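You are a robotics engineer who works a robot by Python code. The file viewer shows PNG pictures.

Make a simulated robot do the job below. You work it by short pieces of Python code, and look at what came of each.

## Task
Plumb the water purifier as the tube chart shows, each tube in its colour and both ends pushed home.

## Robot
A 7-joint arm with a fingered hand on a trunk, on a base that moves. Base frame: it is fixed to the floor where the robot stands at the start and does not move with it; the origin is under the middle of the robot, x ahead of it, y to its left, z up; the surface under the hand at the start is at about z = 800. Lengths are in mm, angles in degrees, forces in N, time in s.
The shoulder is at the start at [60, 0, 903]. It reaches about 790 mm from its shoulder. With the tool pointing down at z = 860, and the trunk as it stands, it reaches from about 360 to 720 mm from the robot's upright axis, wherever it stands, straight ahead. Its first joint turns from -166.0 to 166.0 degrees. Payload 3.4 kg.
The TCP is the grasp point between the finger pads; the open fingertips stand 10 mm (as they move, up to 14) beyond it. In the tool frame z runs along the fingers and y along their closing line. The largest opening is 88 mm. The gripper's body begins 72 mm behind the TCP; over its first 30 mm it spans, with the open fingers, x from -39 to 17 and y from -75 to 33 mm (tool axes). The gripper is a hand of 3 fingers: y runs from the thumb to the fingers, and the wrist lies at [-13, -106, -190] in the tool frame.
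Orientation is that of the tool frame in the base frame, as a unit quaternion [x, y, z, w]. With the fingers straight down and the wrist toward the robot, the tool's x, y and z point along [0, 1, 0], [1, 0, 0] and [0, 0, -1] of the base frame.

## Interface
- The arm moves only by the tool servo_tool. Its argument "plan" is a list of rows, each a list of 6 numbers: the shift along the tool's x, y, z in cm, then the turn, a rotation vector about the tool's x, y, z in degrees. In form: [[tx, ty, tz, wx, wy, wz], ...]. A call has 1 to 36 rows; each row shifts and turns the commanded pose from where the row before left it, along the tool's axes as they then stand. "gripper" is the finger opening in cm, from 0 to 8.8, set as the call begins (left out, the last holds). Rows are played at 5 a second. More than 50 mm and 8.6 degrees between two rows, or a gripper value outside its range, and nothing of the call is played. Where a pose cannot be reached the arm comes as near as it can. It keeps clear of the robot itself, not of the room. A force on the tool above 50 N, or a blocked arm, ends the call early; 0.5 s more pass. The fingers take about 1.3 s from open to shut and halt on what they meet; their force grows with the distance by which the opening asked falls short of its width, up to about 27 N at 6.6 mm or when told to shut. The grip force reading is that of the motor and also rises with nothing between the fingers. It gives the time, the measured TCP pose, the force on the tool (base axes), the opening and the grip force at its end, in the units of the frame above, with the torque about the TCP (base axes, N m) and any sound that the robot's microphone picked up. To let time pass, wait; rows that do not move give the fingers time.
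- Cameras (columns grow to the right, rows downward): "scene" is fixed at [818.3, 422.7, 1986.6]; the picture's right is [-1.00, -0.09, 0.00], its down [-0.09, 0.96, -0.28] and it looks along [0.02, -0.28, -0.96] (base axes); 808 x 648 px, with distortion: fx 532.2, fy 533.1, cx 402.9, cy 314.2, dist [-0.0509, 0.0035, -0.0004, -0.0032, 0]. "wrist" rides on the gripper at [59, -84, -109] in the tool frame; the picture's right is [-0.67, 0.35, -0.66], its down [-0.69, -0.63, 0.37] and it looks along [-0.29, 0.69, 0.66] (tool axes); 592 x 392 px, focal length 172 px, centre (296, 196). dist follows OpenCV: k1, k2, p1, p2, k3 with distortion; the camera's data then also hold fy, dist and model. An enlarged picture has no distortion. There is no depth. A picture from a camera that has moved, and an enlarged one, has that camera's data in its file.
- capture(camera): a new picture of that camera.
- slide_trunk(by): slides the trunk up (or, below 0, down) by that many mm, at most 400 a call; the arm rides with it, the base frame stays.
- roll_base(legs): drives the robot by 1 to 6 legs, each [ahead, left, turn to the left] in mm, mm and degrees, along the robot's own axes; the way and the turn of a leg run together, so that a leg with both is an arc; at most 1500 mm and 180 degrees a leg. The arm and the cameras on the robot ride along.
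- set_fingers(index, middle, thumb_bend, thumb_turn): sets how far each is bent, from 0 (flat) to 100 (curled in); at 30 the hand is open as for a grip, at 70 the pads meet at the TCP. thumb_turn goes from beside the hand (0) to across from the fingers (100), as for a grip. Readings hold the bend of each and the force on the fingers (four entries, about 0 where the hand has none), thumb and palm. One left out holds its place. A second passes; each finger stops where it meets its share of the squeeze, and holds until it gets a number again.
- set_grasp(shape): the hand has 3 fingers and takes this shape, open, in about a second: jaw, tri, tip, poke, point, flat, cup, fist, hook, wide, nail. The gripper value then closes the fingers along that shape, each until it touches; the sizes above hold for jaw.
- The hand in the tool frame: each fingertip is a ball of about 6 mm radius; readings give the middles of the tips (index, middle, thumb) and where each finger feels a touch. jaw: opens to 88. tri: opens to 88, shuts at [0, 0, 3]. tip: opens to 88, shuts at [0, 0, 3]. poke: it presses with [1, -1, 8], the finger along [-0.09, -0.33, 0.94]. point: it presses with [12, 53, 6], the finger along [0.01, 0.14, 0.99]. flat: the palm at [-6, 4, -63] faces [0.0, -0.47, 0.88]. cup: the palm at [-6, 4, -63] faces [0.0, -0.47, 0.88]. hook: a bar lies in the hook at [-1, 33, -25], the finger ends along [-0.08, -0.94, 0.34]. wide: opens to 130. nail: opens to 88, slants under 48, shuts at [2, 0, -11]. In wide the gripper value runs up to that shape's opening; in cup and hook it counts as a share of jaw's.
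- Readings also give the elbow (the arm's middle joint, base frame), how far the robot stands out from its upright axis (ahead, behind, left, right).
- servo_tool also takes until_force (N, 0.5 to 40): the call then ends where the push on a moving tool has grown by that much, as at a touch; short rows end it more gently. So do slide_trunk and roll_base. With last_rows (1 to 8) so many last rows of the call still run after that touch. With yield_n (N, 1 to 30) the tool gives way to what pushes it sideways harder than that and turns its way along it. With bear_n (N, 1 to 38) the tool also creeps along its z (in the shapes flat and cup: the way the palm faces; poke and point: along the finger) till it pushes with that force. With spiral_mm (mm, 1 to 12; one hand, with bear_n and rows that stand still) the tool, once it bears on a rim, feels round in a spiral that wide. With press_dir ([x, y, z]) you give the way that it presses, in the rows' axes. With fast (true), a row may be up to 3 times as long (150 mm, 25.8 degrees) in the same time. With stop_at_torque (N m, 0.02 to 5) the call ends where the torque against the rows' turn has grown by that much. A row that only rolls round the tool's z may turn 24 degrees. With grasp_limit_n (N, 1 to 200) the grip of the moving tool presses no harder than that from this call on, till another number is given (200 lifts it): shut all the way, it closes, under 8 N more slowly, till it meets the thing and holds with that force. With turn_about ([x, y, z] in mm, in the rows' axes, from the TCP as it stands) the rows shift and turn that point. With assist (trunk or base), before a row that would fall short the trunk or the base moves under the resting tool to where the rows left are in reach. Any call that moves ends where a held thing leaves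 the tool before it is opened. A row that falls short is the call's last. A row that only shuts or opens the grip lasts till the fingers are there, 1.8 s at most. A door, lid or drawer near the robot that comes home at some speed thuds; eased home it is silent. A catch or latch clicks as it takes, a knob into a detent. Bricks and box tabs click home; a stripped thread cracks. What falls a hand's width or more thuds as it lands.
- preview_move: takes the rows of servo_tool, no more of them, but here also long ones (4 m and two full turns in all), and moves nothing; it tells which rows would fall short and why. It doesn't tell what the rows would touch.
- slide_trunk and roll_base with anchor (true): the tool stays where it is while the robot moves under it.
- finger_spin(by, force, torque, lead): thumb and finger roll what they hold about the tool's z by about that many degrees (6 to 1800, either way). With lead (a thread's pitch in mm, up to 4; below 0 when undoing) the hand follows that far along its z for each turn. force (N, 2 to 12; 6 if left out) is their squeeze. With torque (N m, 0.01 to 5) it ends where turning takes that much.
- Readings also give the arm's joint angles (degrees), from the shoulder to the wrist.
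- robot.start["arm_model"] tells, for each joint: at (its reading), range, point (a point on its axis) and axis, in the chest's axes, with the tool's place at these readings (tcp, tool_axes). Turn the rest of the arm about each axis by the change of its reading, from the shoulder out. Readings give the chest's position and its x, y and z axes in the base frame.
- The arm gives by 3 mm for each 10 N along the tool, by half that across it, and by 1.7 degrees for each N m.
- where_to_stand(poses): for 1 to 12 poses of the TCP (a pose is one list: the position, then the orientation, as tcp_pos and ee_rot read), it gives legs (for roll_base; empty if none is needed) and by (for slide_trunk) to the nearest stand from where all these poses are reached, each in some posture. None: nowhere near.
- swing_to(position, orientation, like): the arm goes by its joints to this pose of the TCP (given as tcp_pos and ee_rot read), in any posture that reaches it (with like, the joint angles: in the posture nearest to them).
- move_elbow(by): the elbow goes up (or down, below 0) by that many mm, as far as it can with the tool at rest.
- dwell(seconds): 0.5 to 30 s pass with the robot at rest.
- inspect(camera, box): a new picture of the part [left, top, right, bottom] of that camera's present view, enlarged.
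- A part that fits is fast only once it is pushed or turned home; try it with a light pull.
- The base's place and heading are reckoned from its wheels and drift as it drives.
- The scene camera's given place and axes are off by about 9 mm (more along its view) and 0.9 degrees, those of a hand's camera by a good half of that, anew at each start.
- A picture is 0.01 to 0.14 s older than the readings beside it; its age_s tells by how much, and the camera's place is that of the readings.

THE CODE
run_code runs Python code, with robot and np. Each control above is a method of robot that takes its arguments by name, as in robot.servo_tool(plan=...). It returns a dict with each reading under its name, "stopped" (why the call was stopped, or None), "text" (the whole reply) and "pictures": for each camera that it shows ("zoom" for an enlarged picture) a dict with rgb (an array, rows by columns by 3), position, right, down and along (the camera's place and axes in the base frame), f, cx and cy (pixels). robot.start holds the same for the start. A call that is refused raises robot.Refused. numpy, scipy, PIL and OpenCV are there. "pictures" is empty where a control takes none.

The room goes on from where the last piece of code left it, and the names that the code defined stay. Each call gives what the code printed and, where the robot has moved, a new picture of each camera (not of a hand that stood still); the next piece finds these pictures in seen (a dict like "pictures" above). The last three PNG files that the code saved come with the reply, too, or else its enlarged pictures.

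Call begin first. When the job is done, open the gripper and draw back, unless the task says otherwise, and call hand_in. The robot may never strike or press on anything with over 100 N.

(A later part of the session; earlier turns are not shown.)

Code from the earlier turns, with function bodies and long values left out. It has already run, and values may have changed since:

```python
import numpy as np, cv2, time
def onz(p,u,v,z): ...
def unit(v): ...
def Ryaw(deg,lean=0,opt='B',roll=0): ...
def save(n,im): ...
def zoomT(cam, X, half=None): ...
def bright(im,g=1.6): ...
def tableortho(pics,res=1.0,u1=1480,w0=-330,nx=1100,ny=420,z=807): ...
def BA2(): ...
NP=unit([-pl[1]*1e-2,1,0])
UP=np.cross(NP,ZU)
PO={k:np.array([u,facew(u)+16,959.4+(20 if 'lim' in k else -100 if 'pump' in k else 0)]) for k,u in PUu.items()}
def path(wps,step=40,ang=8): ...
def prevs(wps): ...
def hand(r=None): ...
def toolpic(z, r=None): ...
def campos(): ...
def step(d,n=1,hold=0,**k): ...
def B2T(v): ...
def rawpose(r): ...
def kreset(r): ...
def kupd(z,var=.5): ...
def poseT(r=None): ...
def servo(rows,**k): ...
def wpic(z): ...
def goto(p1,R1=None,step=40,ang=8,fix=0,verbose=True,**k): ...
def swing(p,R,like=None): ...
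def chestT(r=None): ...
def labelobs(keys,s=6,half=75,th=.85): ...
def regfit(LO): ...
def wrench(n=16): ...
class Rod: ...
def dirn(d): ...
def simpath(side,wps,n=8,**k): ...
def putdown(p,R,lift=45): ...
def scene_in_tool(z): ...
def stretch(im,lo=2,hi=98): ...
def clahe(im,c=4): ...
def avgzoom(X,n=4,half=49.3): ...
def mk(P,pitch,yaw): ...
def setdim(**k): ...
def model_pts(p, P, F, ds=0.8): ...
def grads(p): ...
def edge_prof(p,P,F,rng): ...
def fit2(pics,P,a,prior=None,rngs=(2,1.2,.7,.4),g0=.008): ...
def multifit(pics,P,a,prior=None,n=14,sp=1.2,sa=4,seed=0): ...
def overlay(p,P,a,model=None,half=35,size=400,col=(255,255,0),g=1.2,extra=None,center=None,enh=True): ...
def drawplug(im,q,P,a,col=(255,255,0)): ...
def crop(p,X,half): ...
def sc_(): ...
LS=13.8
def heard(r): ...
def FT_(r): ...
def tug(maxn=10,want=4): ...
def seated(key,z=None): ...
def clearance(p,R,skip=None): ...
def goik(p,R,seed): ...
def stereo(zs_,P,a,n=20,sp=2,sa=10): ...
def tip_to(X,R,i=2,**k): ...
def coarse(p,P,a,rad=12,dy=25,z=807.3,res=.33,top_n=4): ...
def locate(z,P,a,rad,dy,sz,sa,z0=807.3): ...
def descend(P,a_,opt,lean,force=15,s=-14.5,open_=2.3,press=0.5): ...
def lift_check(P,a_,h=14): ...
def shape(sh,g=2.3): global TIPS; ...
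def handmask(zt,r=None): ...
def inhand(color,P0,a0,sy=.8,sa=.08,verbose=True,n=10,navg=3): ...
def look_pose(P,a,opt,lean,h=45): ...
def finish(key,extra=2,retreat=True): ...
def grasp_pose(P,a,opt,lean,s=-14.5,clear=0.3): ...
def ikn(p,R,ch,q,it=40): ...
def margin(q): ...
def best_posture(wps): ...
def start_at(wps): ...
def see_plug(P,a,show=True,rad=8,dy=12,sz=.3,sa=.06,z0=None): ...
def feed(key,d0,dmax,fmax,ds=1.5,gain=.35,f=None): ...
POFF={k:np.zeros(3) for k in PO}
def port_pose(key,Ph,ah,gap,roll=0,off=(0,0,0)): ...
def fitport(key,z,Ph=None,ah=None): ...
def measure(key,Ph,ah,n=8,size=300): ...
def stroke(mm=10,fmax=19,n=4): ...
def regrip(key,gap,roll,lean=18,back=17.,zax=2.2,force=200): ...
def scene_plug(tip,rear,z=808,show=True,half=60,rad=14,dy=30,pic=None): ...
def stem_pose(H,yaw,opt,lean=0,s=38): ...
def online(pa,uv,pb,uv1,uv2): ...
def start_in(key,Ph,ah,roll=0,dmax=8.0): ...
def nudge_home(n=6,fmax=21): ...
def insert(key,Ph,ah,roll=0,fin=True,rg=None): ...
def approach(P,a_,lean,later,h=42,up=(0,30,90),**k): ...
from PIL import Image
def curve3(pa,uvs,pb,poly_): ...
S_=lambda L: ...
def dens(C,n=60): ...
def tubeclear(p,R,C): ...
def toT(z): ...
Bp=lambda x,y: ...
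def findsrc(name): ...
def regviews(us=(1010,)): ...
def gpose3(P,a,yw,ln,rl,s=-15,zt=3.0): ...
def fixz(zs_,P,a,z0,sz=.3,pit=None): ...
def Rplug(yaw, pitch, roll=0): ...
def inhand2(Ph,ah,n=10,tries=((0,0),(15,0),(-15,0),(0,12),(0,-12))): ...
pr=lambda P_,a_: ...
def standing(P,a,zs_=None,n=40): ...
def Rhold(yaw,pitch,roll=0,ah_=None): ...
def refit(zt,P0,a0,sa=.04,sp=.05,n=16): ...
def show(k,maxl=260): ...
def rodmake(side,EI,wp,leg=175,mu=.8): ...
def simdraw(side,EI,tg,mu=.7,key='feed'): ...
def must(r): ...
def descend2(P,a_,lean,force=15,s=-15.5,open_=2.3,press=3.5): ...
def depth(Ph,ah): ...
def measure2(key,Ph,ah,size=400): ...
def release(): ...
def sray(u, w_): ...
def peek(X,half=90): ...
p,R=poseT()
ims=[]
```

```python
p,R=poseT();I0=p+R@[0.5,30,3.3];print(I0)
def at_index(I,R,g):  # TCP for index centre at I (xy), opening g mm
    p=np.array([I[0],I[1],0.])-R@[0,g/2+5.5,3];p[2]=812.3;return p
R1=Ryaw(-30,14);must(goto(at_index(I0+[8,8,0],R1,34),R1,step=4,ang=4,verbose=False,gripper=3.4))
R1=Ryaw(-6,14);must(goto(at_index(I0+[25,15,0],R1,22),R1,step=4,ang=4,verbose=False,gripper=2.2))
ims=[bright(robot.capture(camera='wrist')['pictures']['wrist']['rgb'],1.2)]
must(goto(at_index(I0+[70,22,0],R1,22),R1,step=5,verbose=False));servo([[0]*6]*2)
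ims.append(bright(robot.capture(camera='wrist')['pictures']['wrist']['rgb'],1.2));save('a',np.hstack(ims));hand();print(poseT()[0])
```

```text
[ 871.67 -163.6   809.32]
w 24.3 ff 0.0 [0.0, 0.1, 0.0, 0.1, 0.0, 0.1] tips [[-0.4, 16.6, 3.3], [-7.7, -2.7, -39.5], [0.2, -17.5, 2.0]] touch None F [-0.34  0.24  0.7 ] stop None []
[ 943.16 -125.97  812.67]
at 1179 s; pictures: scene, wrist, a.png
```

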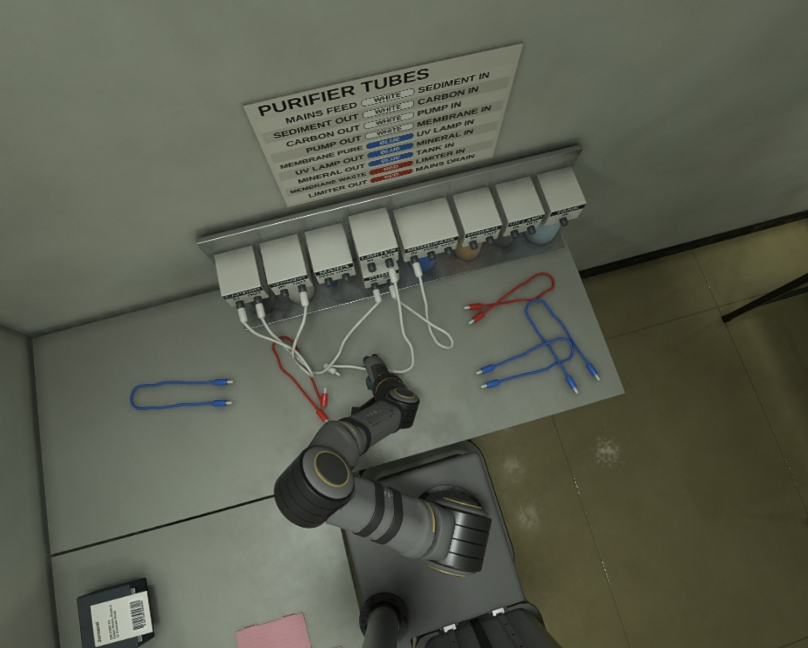

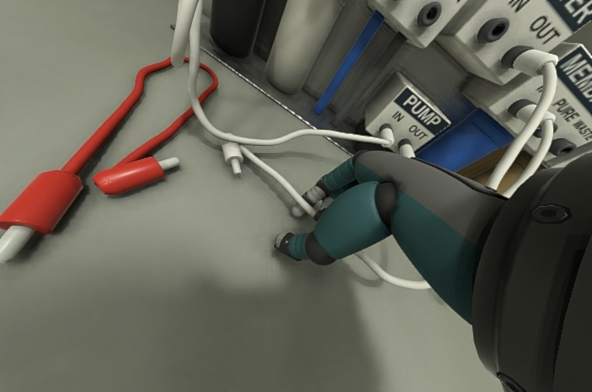

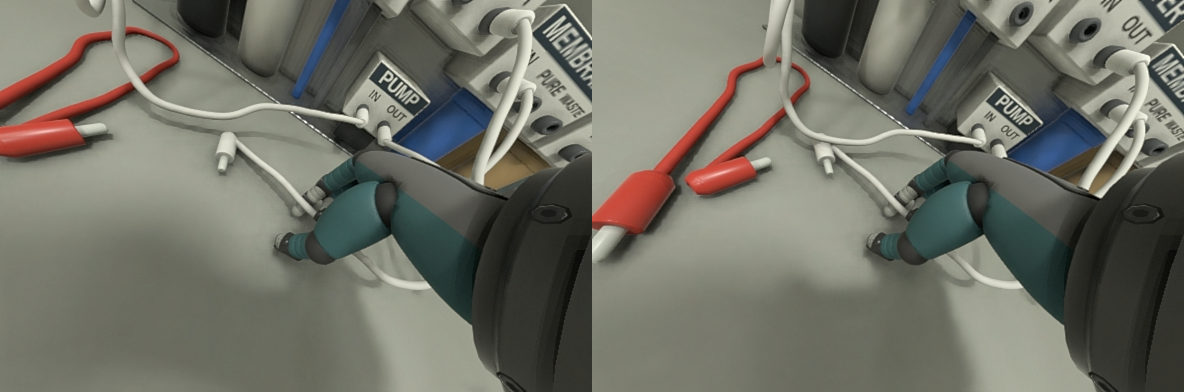

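```python
p,R=poseT();z=zoomT('wrist',[990,-150,815],70);Image.fromarray(bright(z['rgb'],1.25)).resize((1184,784)).save('w1.png');W1=z
ZS=zoomT('scene',[960,-150,820],70);save('a',tableortho([ZS],u1=1120,nx=380,w0=-300,ny=260,res=.45))
```

```text
at 1184 s; pictures: w1.png, a.png
```

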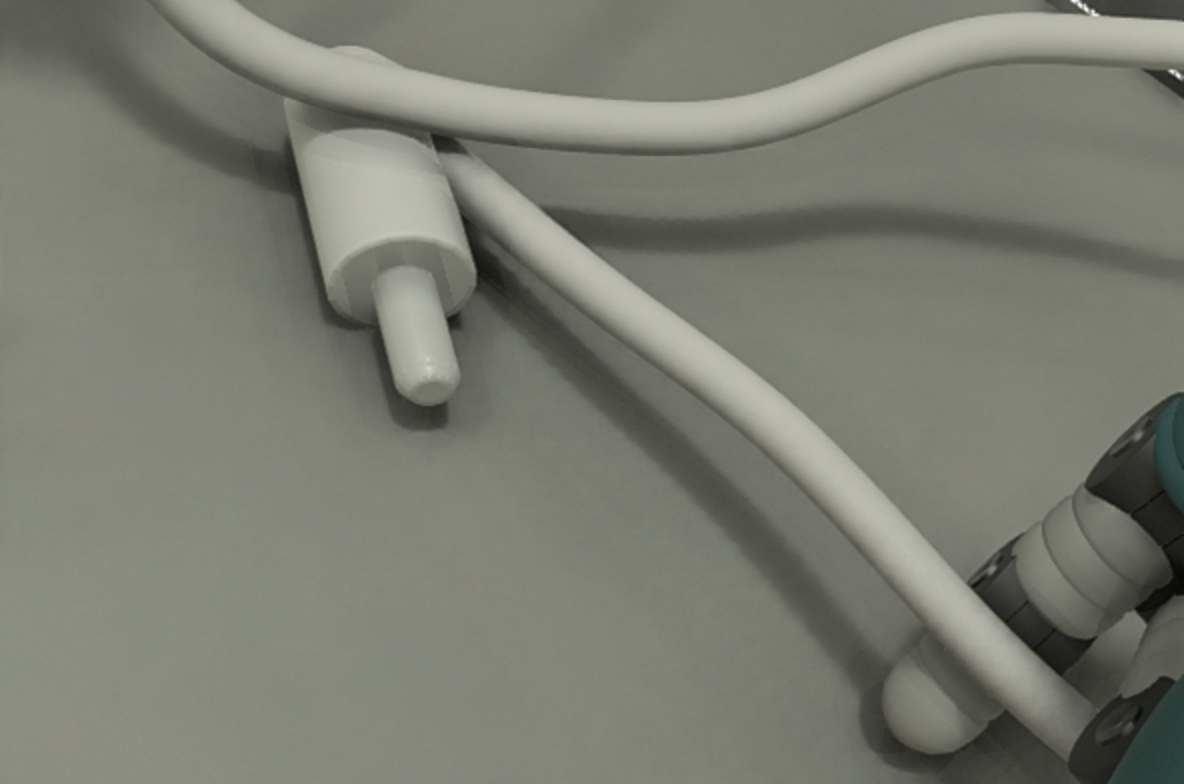

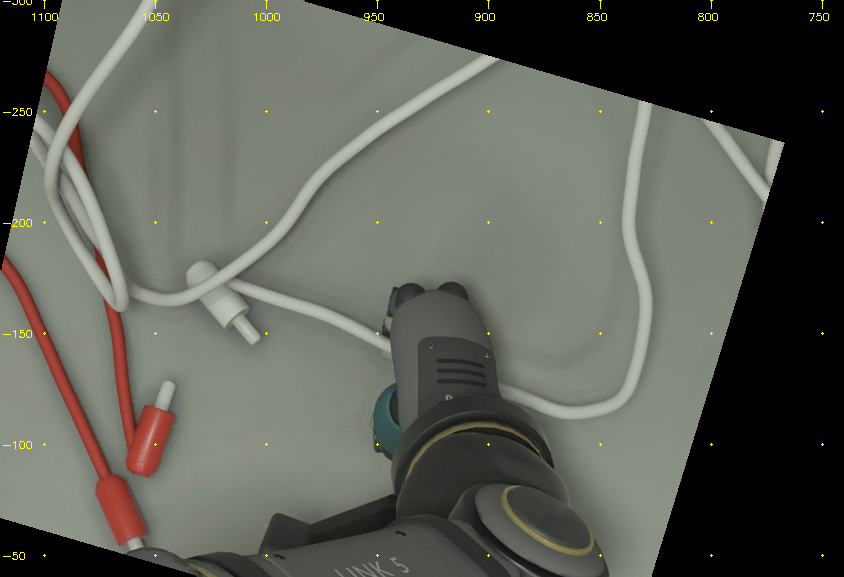

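```python
def wview():return bright(robot.capture(camera='wrist')['pictures']['wrist']['rgb'],1.2)
servo([[0]*6]*3,gripper=0,grasp_limit_n=6);hand()
ims=[]
must(goto([905,-135,813],Ryaw(-22,12),step=5,ang=3,verbose=False));ims.append(wview())
must(goto([868,-142,813],Ryaw(-38,10),step=5,ang=3,verbose=False));ims.append(wview());hand()
save('a',np.hstack(ims))
```

```text
w 0.0 ff 5.7 [0.0, 0.0, 0.0, 0.0, 0.0, 0.1] tips [[2.6, 2.2, 3.0], [-6.8, -3.2, -41.6], [0.0, -3.9, 4.2]] touch None F [-0.01 -0.32 -1.1 ] stop None []
w 0.0 ff 5.8 [0.0, 0.1, 0.0, 0.0, 0.0, 0.1] tips [[2.6, 2.2, 3.0], [-6.9, -1.6, -49.1], [-1.0, -4.5, 4.5]] touch None F [-1.08 -0.01 -0.7 ] stop None []
at 1195 s; pictures: scene, wrist, a.png
```

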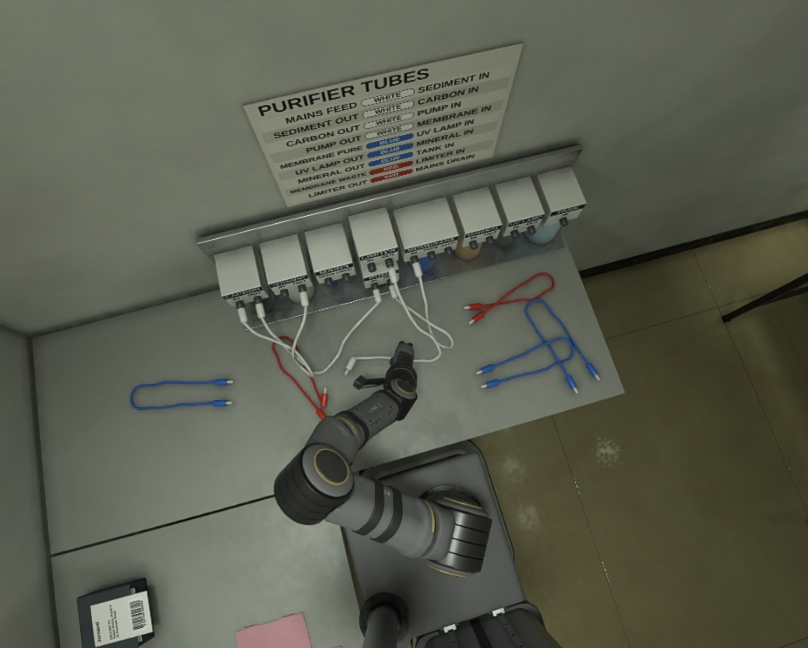

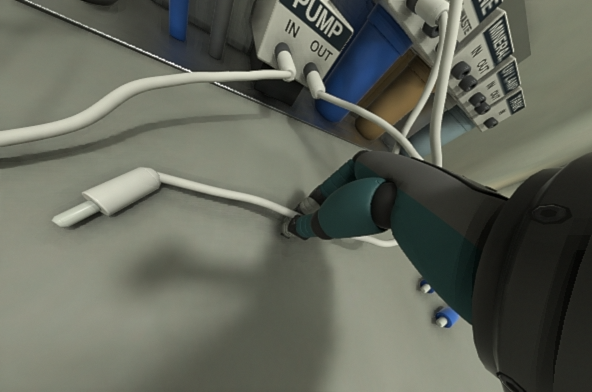

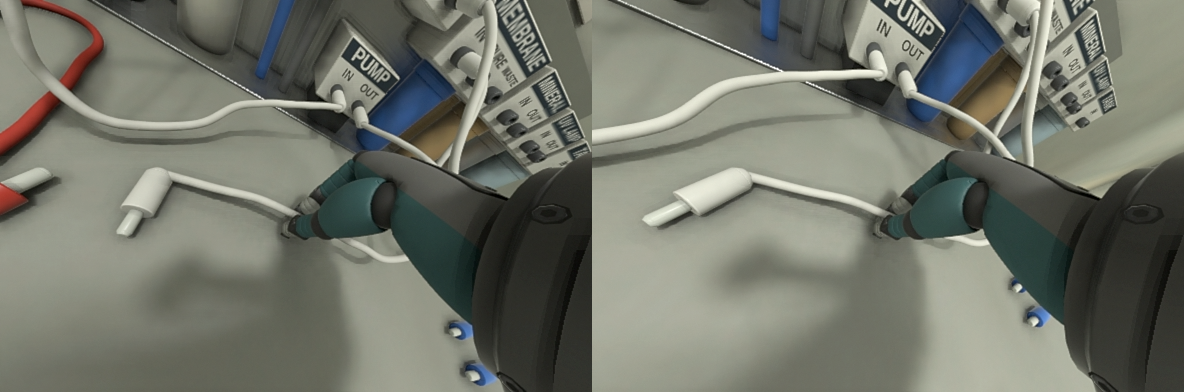

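```python
def plugpx(tip,rear):
    c=wpic(robot.capture(camera='wrist')['pictures']['wrist']);T_=onz(c,*tip,808);Q=onz(c,*rear,808);a=unit(T_-Q);return (T_+Q)/2+a*8.5,a
P,a=plugpx((55,222),(160,178));print(P-31*a,np.degrees(np.arctan2(a[1],a[0])))
ims=[]
must(goto([845,-160,813],Ryaw(-48,10),step=5,ang=3,verbose=False));ims.append(wview())
must(goto([822,-168,813],Ryaw(-52,12),step=5,ang=3,verbose=False));ims.append(wview());hand()
save('a',np.hstack(ims))
```

```text
[ 958.59 -174.11  808.  ] 41.93148682934981
w 0.0 ff 5.8 [0.1, 0.0, 0.1, 0.0, 0.1, 0.1] tips [[2.6, 2.2, 3.0], [-6.9, -1.6, -49.1], [-1.0, -4.5, 4.5]] touch None F [0.7 0.7 0.9] stop None []
at 1202 s; pictures: scene, wrist, a.png
```

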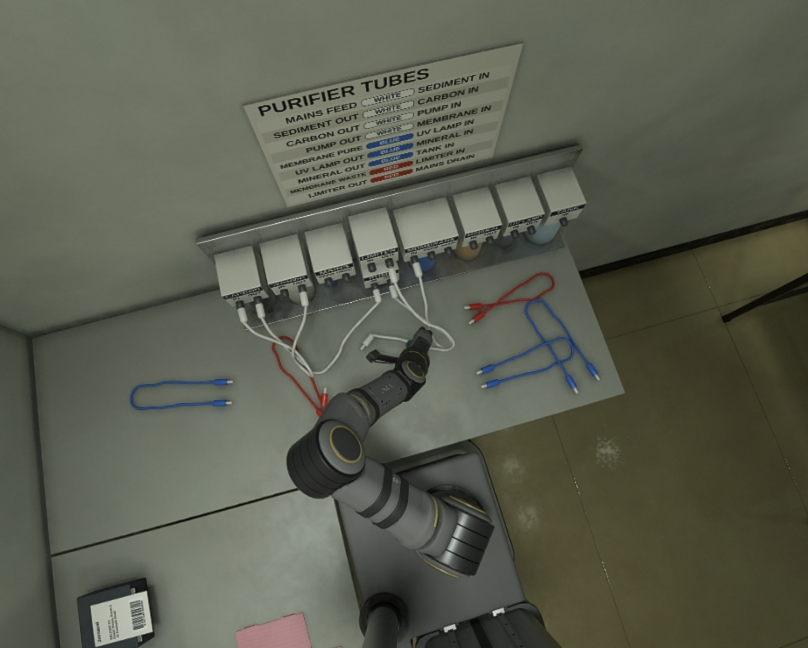

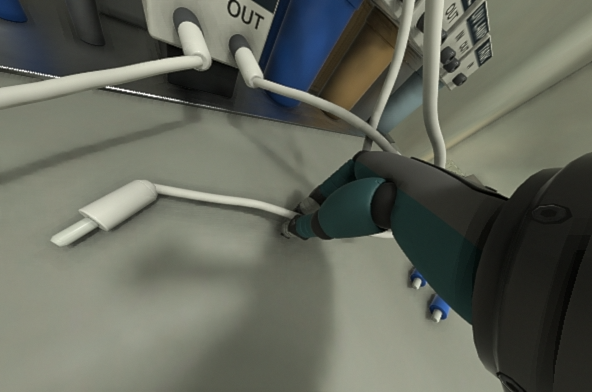

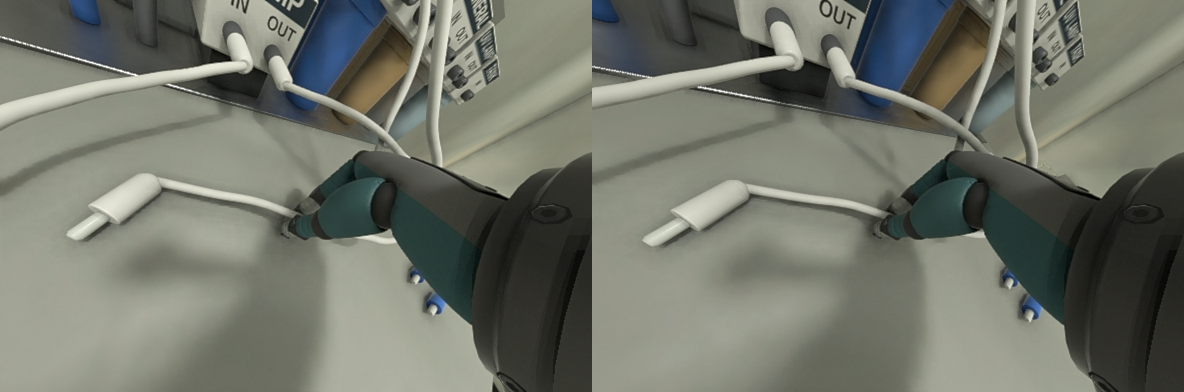

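```python
ims=[]
must(goto([808,-148,815],Ryaw(-50,12),step=4,ang=3,verbose=False));ims.append(wview())
must(goto([825,-130,826],Ryaw(-50,10),step=4,ang=3,verbose=False))
must(goto([843,-122,838],Ryaw(-54,8),step=4,ang=3,verbose=False));ims.append(wview())
servo([[0]*6]*3,gripper=2.0);servo([[0]*6]*3,gripper=4.2)
save('a',np.hstack(ims))
```

```text
at 1214 s; pictures: scene, wrist, a.png
```

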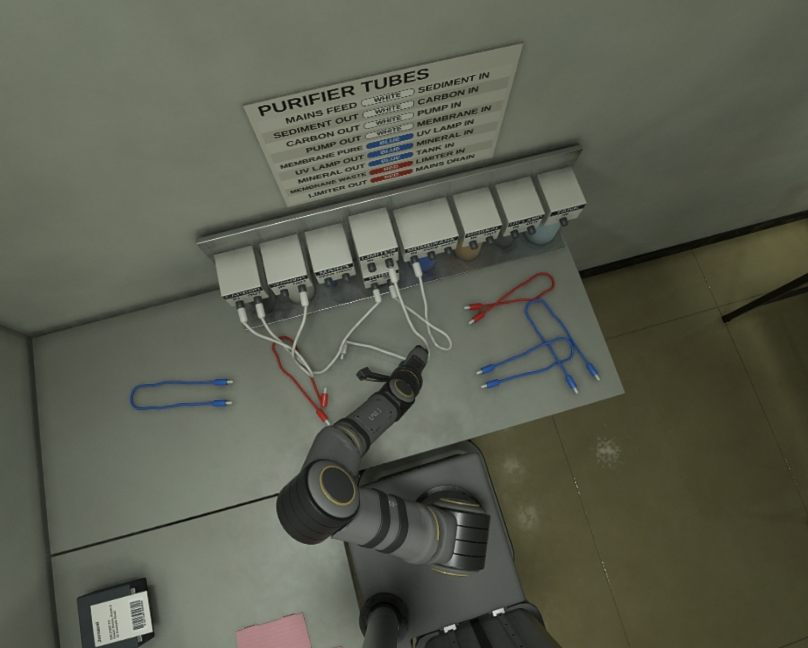

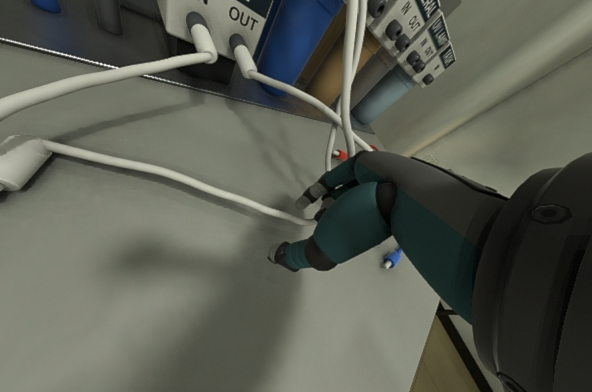

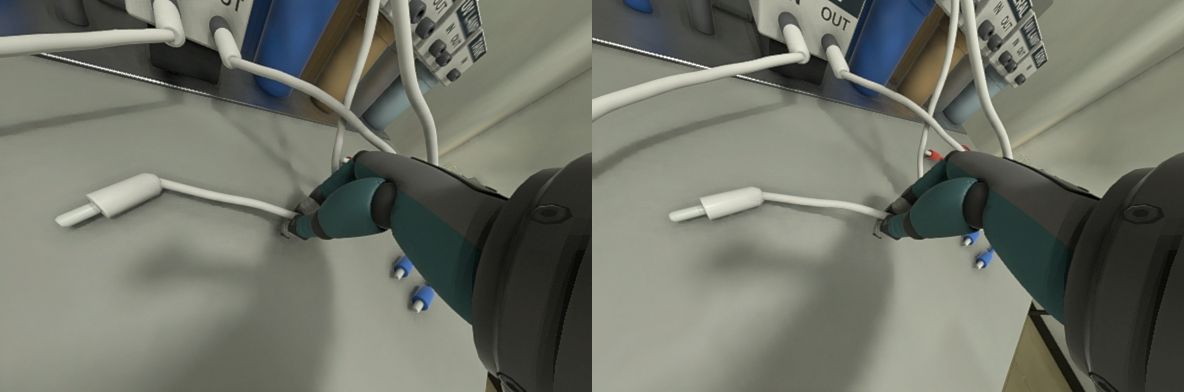

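```python
p,R=poseT();must(goto(p+[5,5,40],R,step=8,verbose=False));must(goto([870,-110,985],Ryaw(-80,10),step=30,verbose=False))
shape('jaw',2.3)
key='lim_out'
def held_pose(key,gap,roll,lean=10,back=15.5,zax=2.4):
    Pd,ad=mk([back*np.cos(np.radians(lean))-2,-.8,zax+back*np.sin(np.radians(lean))],lean,0);return port_pose(key,Pd,ad,gap-LS,roll),Pd,ad
(pa,Ra),Pd,ad=held_pose(key,6,-25);(pb,Rb),_,_=held_pose(key,6,22)
print(clearance(pa,Ra,key),clearance(pb,Rb,key))
w=[(pa-Ra[:,2]*35+NP*40,Ra),(pa-Ra[:,2]*24,Ra),(pa,Ra),(pb,Rb)]
if start_at(w):
    must(goto(*w[1],step=10,verbose=False,fix=1))
    z=avgzoom(PO[key]+NP*14,2)[0];z['mask']=handmask(toolpic(dict(z)))['mask']
    def parked(key,z,g0=6):
        X=PO[key]+POFF[key];pr=lambda P_,a_:np.r_[(a_+NP)/.04,(P_[2]-X[2])/.3,(P_-X)@UP/2]
        o=multifit([crop(z,X+NP*14,60)],X+NP*g0,-NP,pr,n=10,sp=1.5,sa=1.5);e=o[0]-X
        print('parked: u %.1f gap %.1f z %.1f'%(e@UP,e@NP,e[2]),o[1],'score %.2f'%o[2]);return o[0],o[1]
    Pk,ak=parked(key,z);save('a',overlay(z,Pk,ak,size=400)[0])
```

```text
[(21.5, 'mem_in', 3), (22.7, 'lim_in', 6), (23.3, 'mem_in', 2)] [(14.4, 'lim_in', 6), (16.5, 'lim_in', 7), (23.9, 'block815', 0)]
posture [-16.  21. -25.  98.  -3.  53.  91.] margin 48 err 0.0 end [-41.  51. -38.  82. -35.  66. 124.]
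swing [ 819.93 -237.65 1012.14] None [-17.6, 21.6, -26.9, 98.0, -2.3, 53.3, 90.9] elb [ 894.   98. 1335.]
every row is in reach
parked: u 0.1 gap 4.8 z 0.4 [-0.   -1.    0.06] score 0.63
at 1225 s; pictures: scene, wrist, a.png
```

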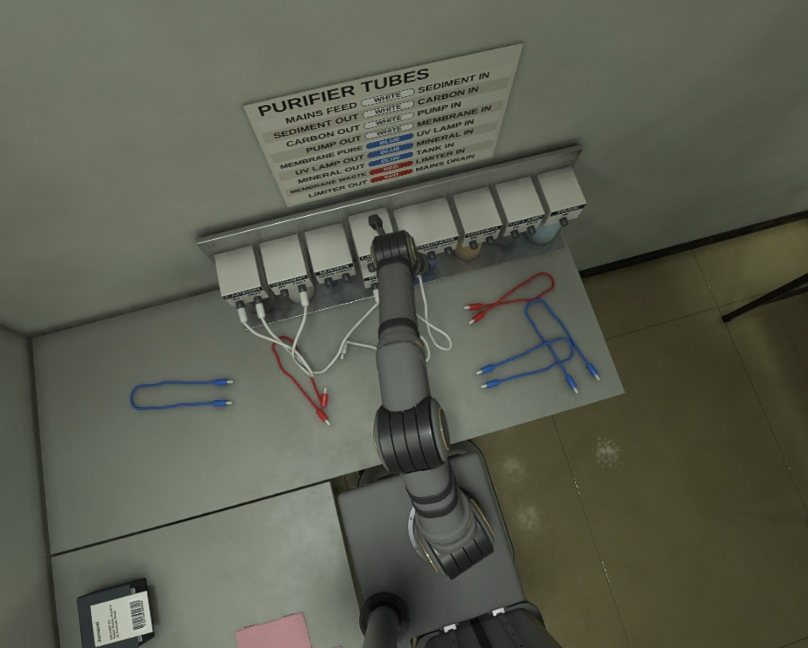

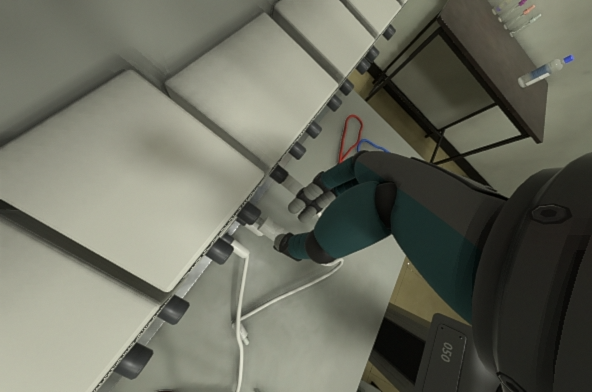

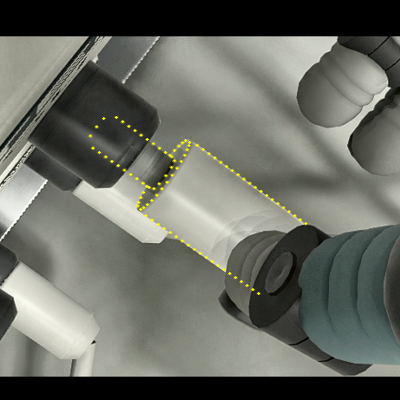

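```python
gap=5.0
(pa,Ra),Pd,ad=held_pose(key,gap,-25)
must(goto(pa,Ra,step=4,until_force=3,verbose=False));must(goto(pa,Ra,verbose=False))
servo([[0]*6]*2,gripper=0,grasp_limit_n=10);hand()
ims=[]
for r0,r1 in ((-25,0),(0,22)):
    w=[held_pose(key,gap,x)[0] for x in np.linspace(r0,r1,7)[1:]]
    r=must(servo(path(w,5,5)+[[0]*6]*2));print(FT_(r),heard(r));ims.append(wview())
save('a',np.hstack(ims));hand()
```

```text
w 8.1 ff 10.7 [7.3, 2.7, 0.0, 0.1, 10.3, 0.0] tips [[5.3, 9.4, 3.6], [-9.3, 10.9, 3.0], [-0.5, -13.4, 3.0]] touch [[5.0, 6.0, 3.4], [-9.0, 6.4, 3.1], [-0.2, -9.6, 2.8]] F [0.53 0.55 0.1 ] stop None []
[-0.89  1.28  0.77] []
[-2.19  2.49  0.06] []
w 8.8 ff 10.4 [9.0, 2.6, 0.1, 0.0, 9.5, 0.1] tips [[7.0, 10.0, 3.6], [-8.9, 9.9, 3.7], [-0.1, -11.6, 2.6]] touch [[5.6, 6.7, 3.5], [-8.1, 6.0, 2.5], [0.0, -8.7, 2.8]] F [-1.55  3.49 -0.1 ] stop None []
at 1233 s; pictures: scene, wrist, a.png
```

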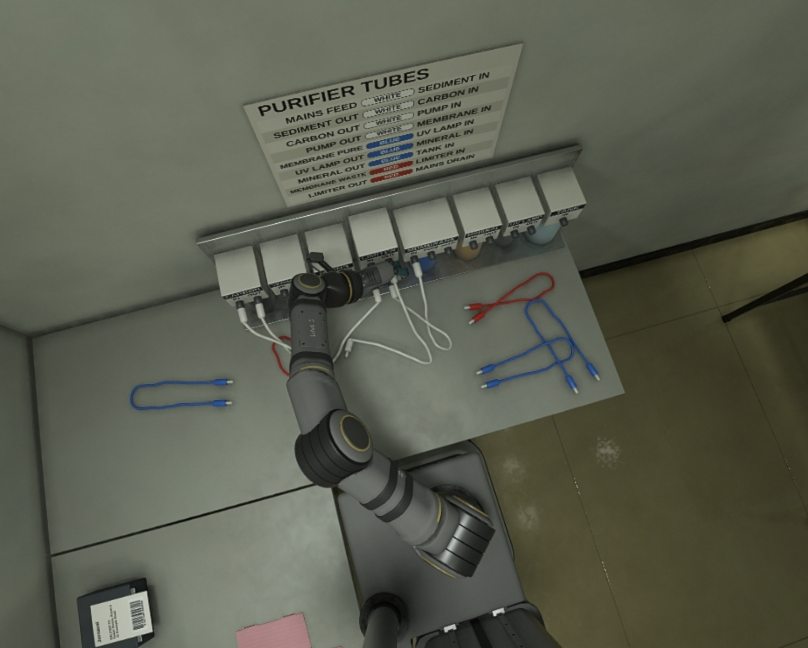

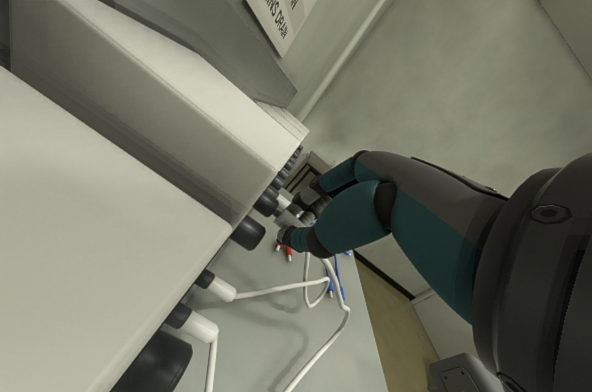

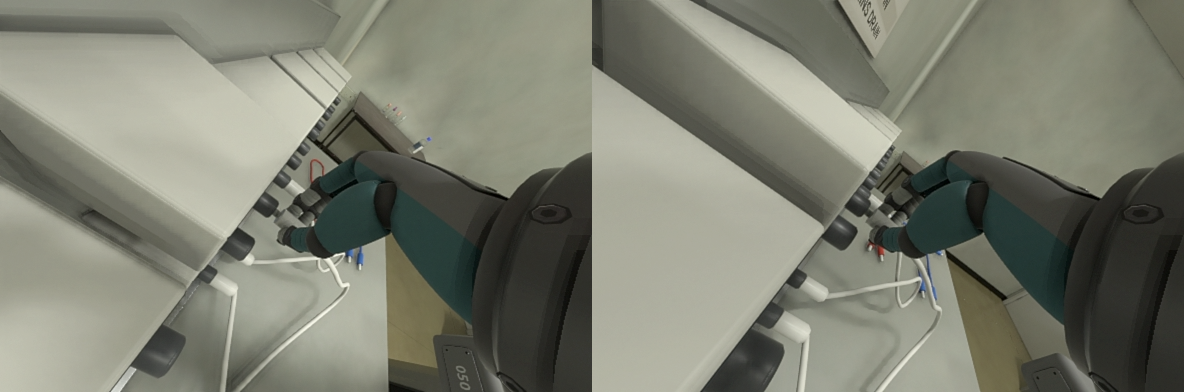

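```python
def rollcycle(key,gap,r0=-25,r1=22,back_from=22):
    servo([[0]*6]*2,gripper=2.2)
    w=[held_pose(key,gap,x)[0] for x in np.linspace(back_from,r0,7)[1:]];must(servo(path(w,10,8)));must(goto(*w[-1],verbose=False))
    servo([[0]*6]*2,gripper=0,grasp_limit_n=10)
    w=[held_pose(key,gap+.6*(i/11),x)[0] for i,x in enumerate(np.linspace(r0,r1,13)[1:])]
    r=must(servo(path(w,5,5)+[[0]*6]*2));print(FT_(r),heard(r));hand()
rollcycle(key,5.0)
ZS=zoomT('scene',[900,-190,820],70);save('a',tableortho([ZS],u1=1080,nx=380,w0=-320,ny=260,res=.6))
```

```text
[-0.85  1.06 -1.46] []
w 9.6 ff 9.4 [6.4, 3.2, 0.1, 0.1, 9.0, 0.0] tips [[4.4, 11.0, 2.6], [-9.0, 11.3, 2.6], [-1.5, -12.1, 1.7]] touch [[4.9, 7.1, 2.8], [-9.1, 6.6, 2.2], [0.5, -8.0, 2.8]] F [-1.5   1.11 -1.9 ] stop None []
at 1243 s; pictures: scene, wrist, a.png
```

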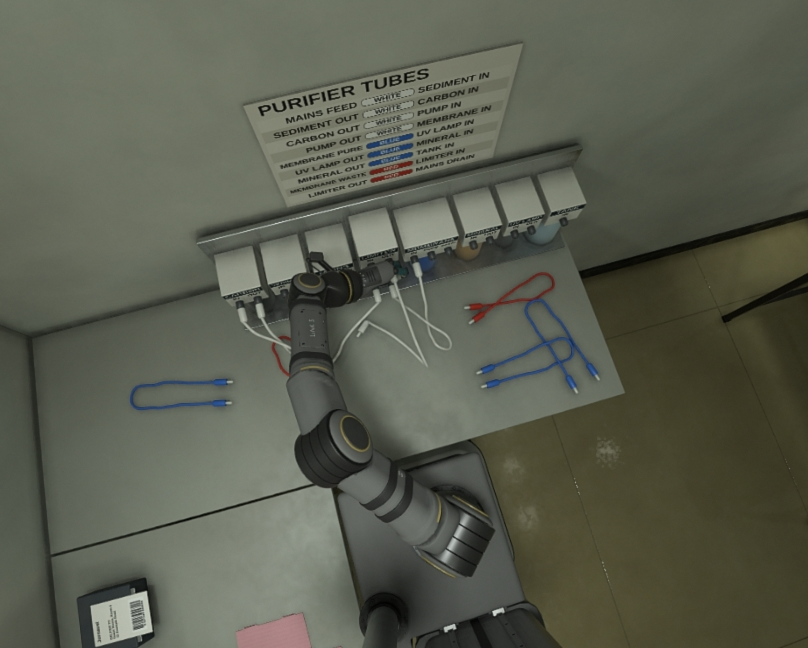

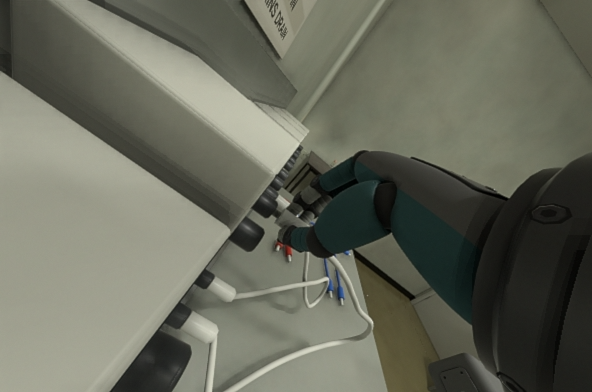

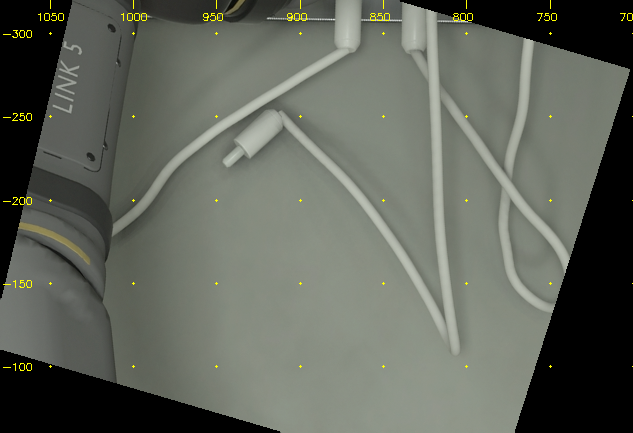

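```python
servo([[0]*6]*2,gripper=2.2)
must(servo(path([held_pose(key,5.5,x)[0] for x in (12,0)],10,8)));release()
P,a=np.array([934,-231,808.]),dirn(45)
gp=grasp_pose(P,dirn(27),'B',4)
Px,ax=mk([13.5,-.8,3.3],4,0)
w=[(np.array([940,-130,930.]),Ryaw(0,4)),(np.array([915,-185,850.]),Ryaw(20,4)),gp,(np.array([945,-165,830.]),Ryaw(0,4)),(np.array([970,-140,910.]),Ryaw(-55,8)),(np.array([1040,-195,1000.]),Ryaw(-88,8)),port_pose('sed_in',Px,ax,20,-8),port_pose('sed_in',Px,ax,-20,-8)]
must(goto([900,-140,1010],Ryaw(-70,8),step=30,verbose=False))
if start_at(w):
    must(goto(*w[1],step=15,verbose=False,fix=1));print(FT_(servo([[0]*6]*2)))
    P,a,z=see_plug(P,a,rad=8,dy=15)
```

```text
posture [-48.   5. -38. 144.   5.  -5.   8.] margin 23 err 0.0 end [-47.  75. -63.  37.  31.  92. 107.]
swing [ 939.69 -129.92  930.14] None [-53.5, 5.1, -43.8, 144.0, 1.5, -4.9, 11.1] elb [ 895.  172. 1362.]
every row is in reach
[-0.19  0.23  0.15]
plug [ 932.83 -237.86  807.99] yaw 36.7 pitch -2.4 score 0.22/154 moved [-1.17 -6.86 -0.01]
at 1257 s; pictures: scene, wrist, look.png
```

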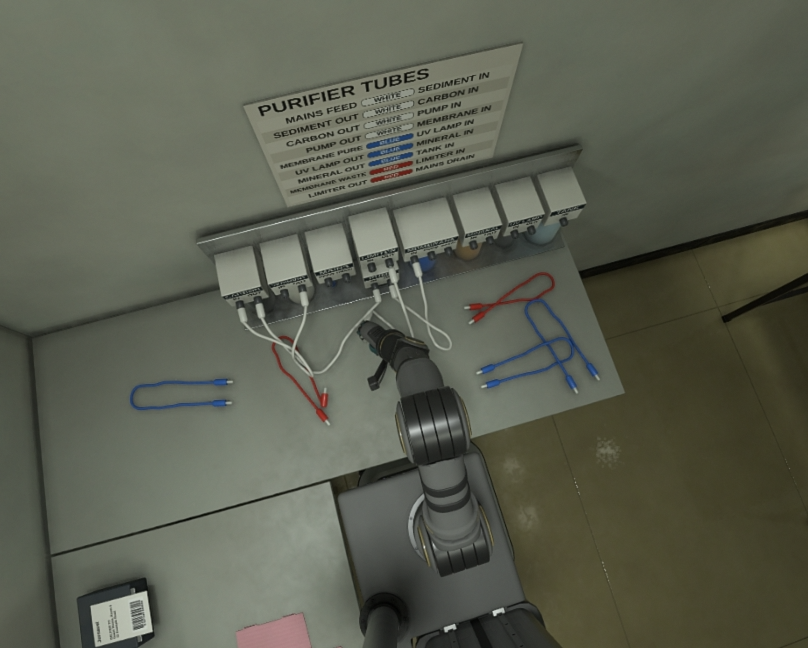

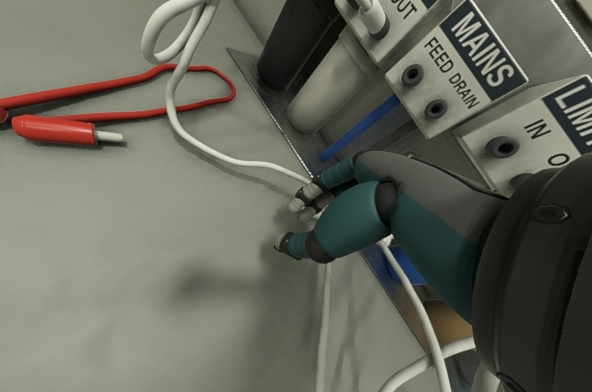

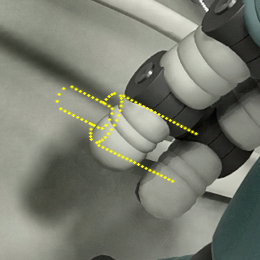

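```python
must(goto([912,-185,855],Ryaw(-40,8),step=15,verbose=False,fix=1))
P,a=np.array([934,-231,808.]),dirn(45)
P,a,z=see_plug(P,a,rad=12,dy=25);save('look',overlay(z,P,a,size=400,half=40)[0])
```

```text
plug [ 946.4  -241.93  808.15] yaw 41.0 pitch 4.1 score 0.27/154 moved [ 12.4  -10.93   0.15]
at 1259 s; pictures: scene, wrist, look.png
```

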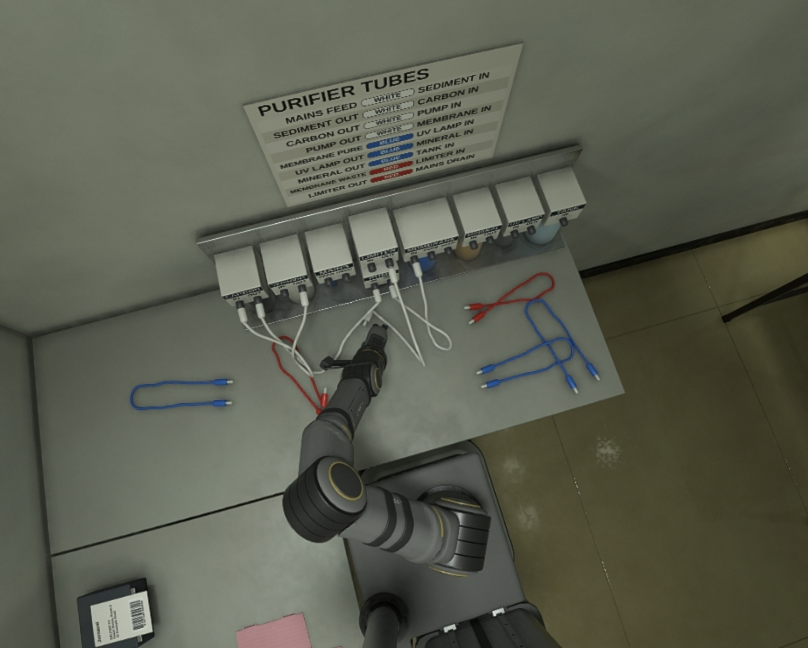

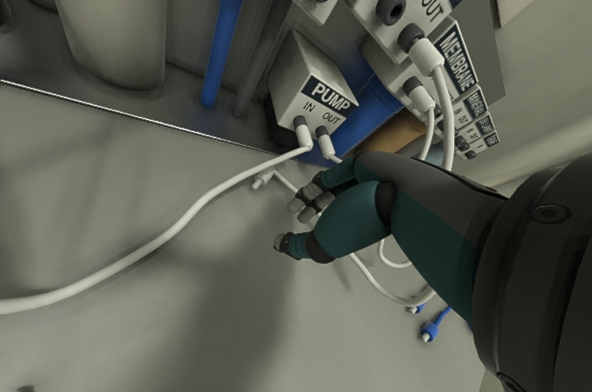

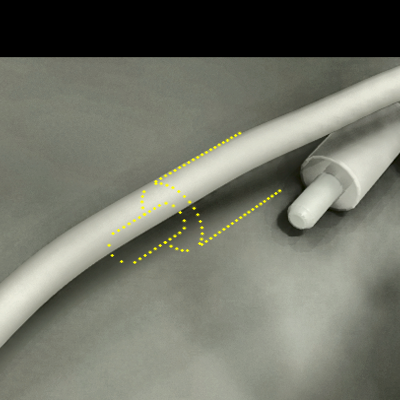

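```python
must(goto([905,-150,960],Ryaw(-60,8),step=25,verbose=False));must(goto([870,-190,1025],Ryaw(-85,10),step=25,verbose=False))
def take_parked(key,roll,lean=10,force=10,g0=5.5,zax=2.4,look_roll=None):
    (pa,Ra),Pd,ad=held_pose(key,g0,roll,lean,zax=zax)
    must(goto(pa-Ra[:,2]*32+NP*25,Ra,step=20,verbose=False,gripper=2.3));must(goto(pa-Ra[:,2]*24+NP*10,Ra,step=10,verbose=False,fix=1))
    z=avgzoom(PO[key]+NP*12,2)[0];z['mask']=handmask(toolpic(dict(z)))['mask']
    Pk,ak=parked(key,z,g0);im=overlay(z,Pk,ak,size=300)[0];gap=float(np.clip((Pk-PO[key]-POFF[key])@NP,3,9))
    (pa,Ra),Pd,ad=held_pose(key,gap,roll,lean,zax=zax)
    must(goto(pa-Ra[:,2]*16,Ra,step=8,verbose=False));must(goto(pa,Ra,step=4,until_force=3,verbose=False));must(goto(pa,Ra,verbose=False))
    servo([[0]*6]*2,gripper=0,grasp_limit_n=force);hand();return gap,Pd,ad,im
print(prevs([held_pose(key,5,20)[0],held_pose(key,5,-25)[0]]))
gap,Pd,ad,im=take_parked(key,20)
w=[held_pose(key,gap,x)[0] for x in np.linspace(20,-25,13)[1:]]
r=must(servo(path(w,5,5)+[[0]*6]*2));print(FT_(r),heard(r));hand()
save('a',np.hstack([cv2.resize(im,(392,392)),wview()]))
```

```text
every row is in reach
parked: u 0.2 gap 6.1 z -0.1 [-0.01 -1.    0.06] score 0.62
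w 8.3 ff 10.3 [6.5, 3.3, 0.0, 0.1, 10.2, 0.0] tips [[4.8, 11.4, 4.4], [-9.5, 11.1, 2.6], [0.4, -11.9, 3.1]] touch [[4.8, 7.4, 4.3], [-9.1, 6.6, 2.5], [0.0, -7.9, 2.9]] F [ 0.44  0.58 -0.3 ] stop None []
[0.31 1.34 0.13] []
w 7.8 ff 10.0 [6.8, 3.5, 0.0, 0.0, 10.5, 0.1] tips [[4.6, 9.7, 4.4], [-8.3, 10.8, 3.1], [-1.0, -12.9, 2.9]] touch [[4.5, 5.8, 4.4], [-9.7, 6.5, 3.6], [-1.1, -7.5, 3.2]] F [-0.41  1.44  0.3 ] stop None []
at 1274 s; pictures: scene, wrist, a.png
```

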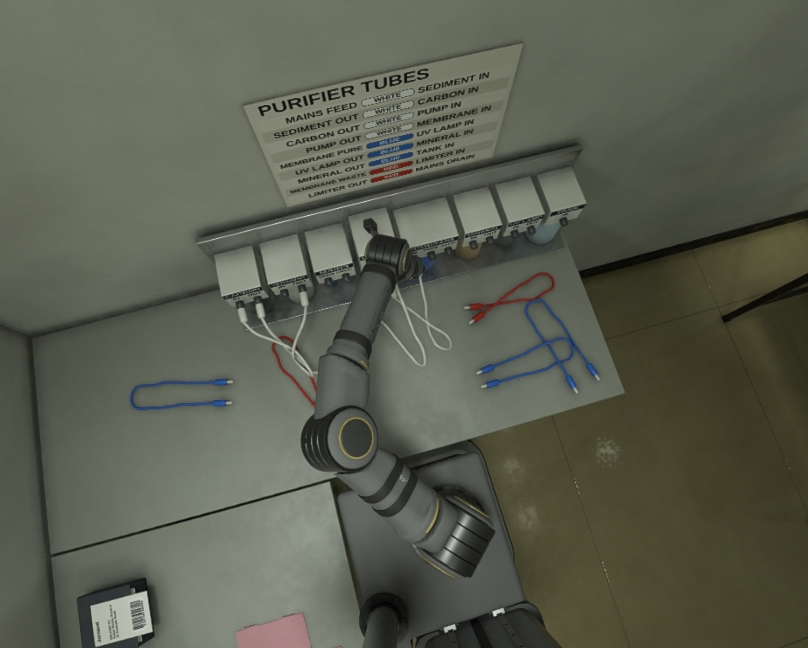

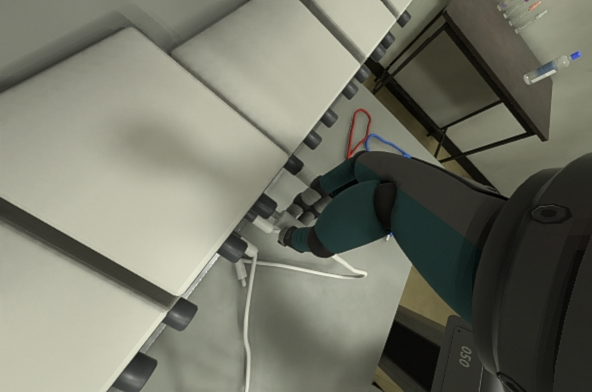

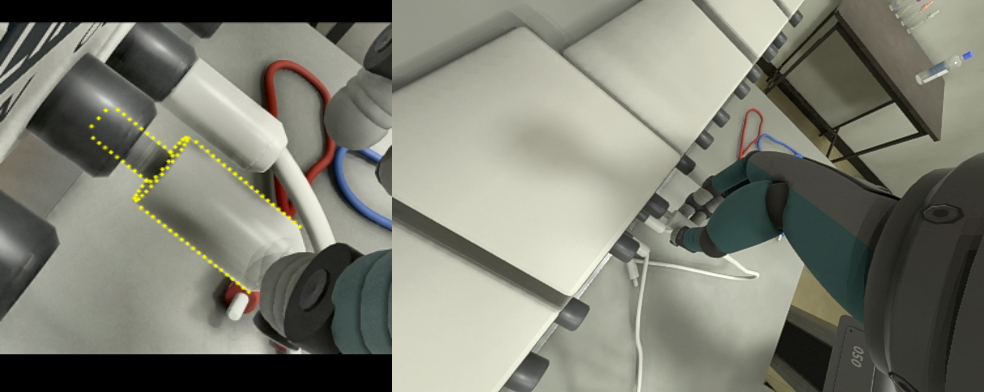

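```python
step(-NP*1.0,1,1);servo([[0]*6]*2,gripper=2.2)
must(servo(path([held_pose(key,5.5,x)[0] for x in (-15,-5)],10,8)));release()
must(goto([900,-130,985],Ryaw(-70,10),step=30,verbose=False))
must(goto([895,-150,875],Ryaw(-62,12),step=25,verbose=False,fix=1))
W1=zoomT('wrist',np.array([880,-230,820.]),80);Image.fromarray(bright(W1['rgb'],1.2)).resize((1184,784)).save('w1.png')
ZS=zoomT('scene',[880,-210,820],60);save('a',tableortho([ZS],u1=1000,nx=260,w0=-320,ny=240,res=.4))
```

```text
at 1284 s; pictures: scene, wrist, w1.png, a.png
```

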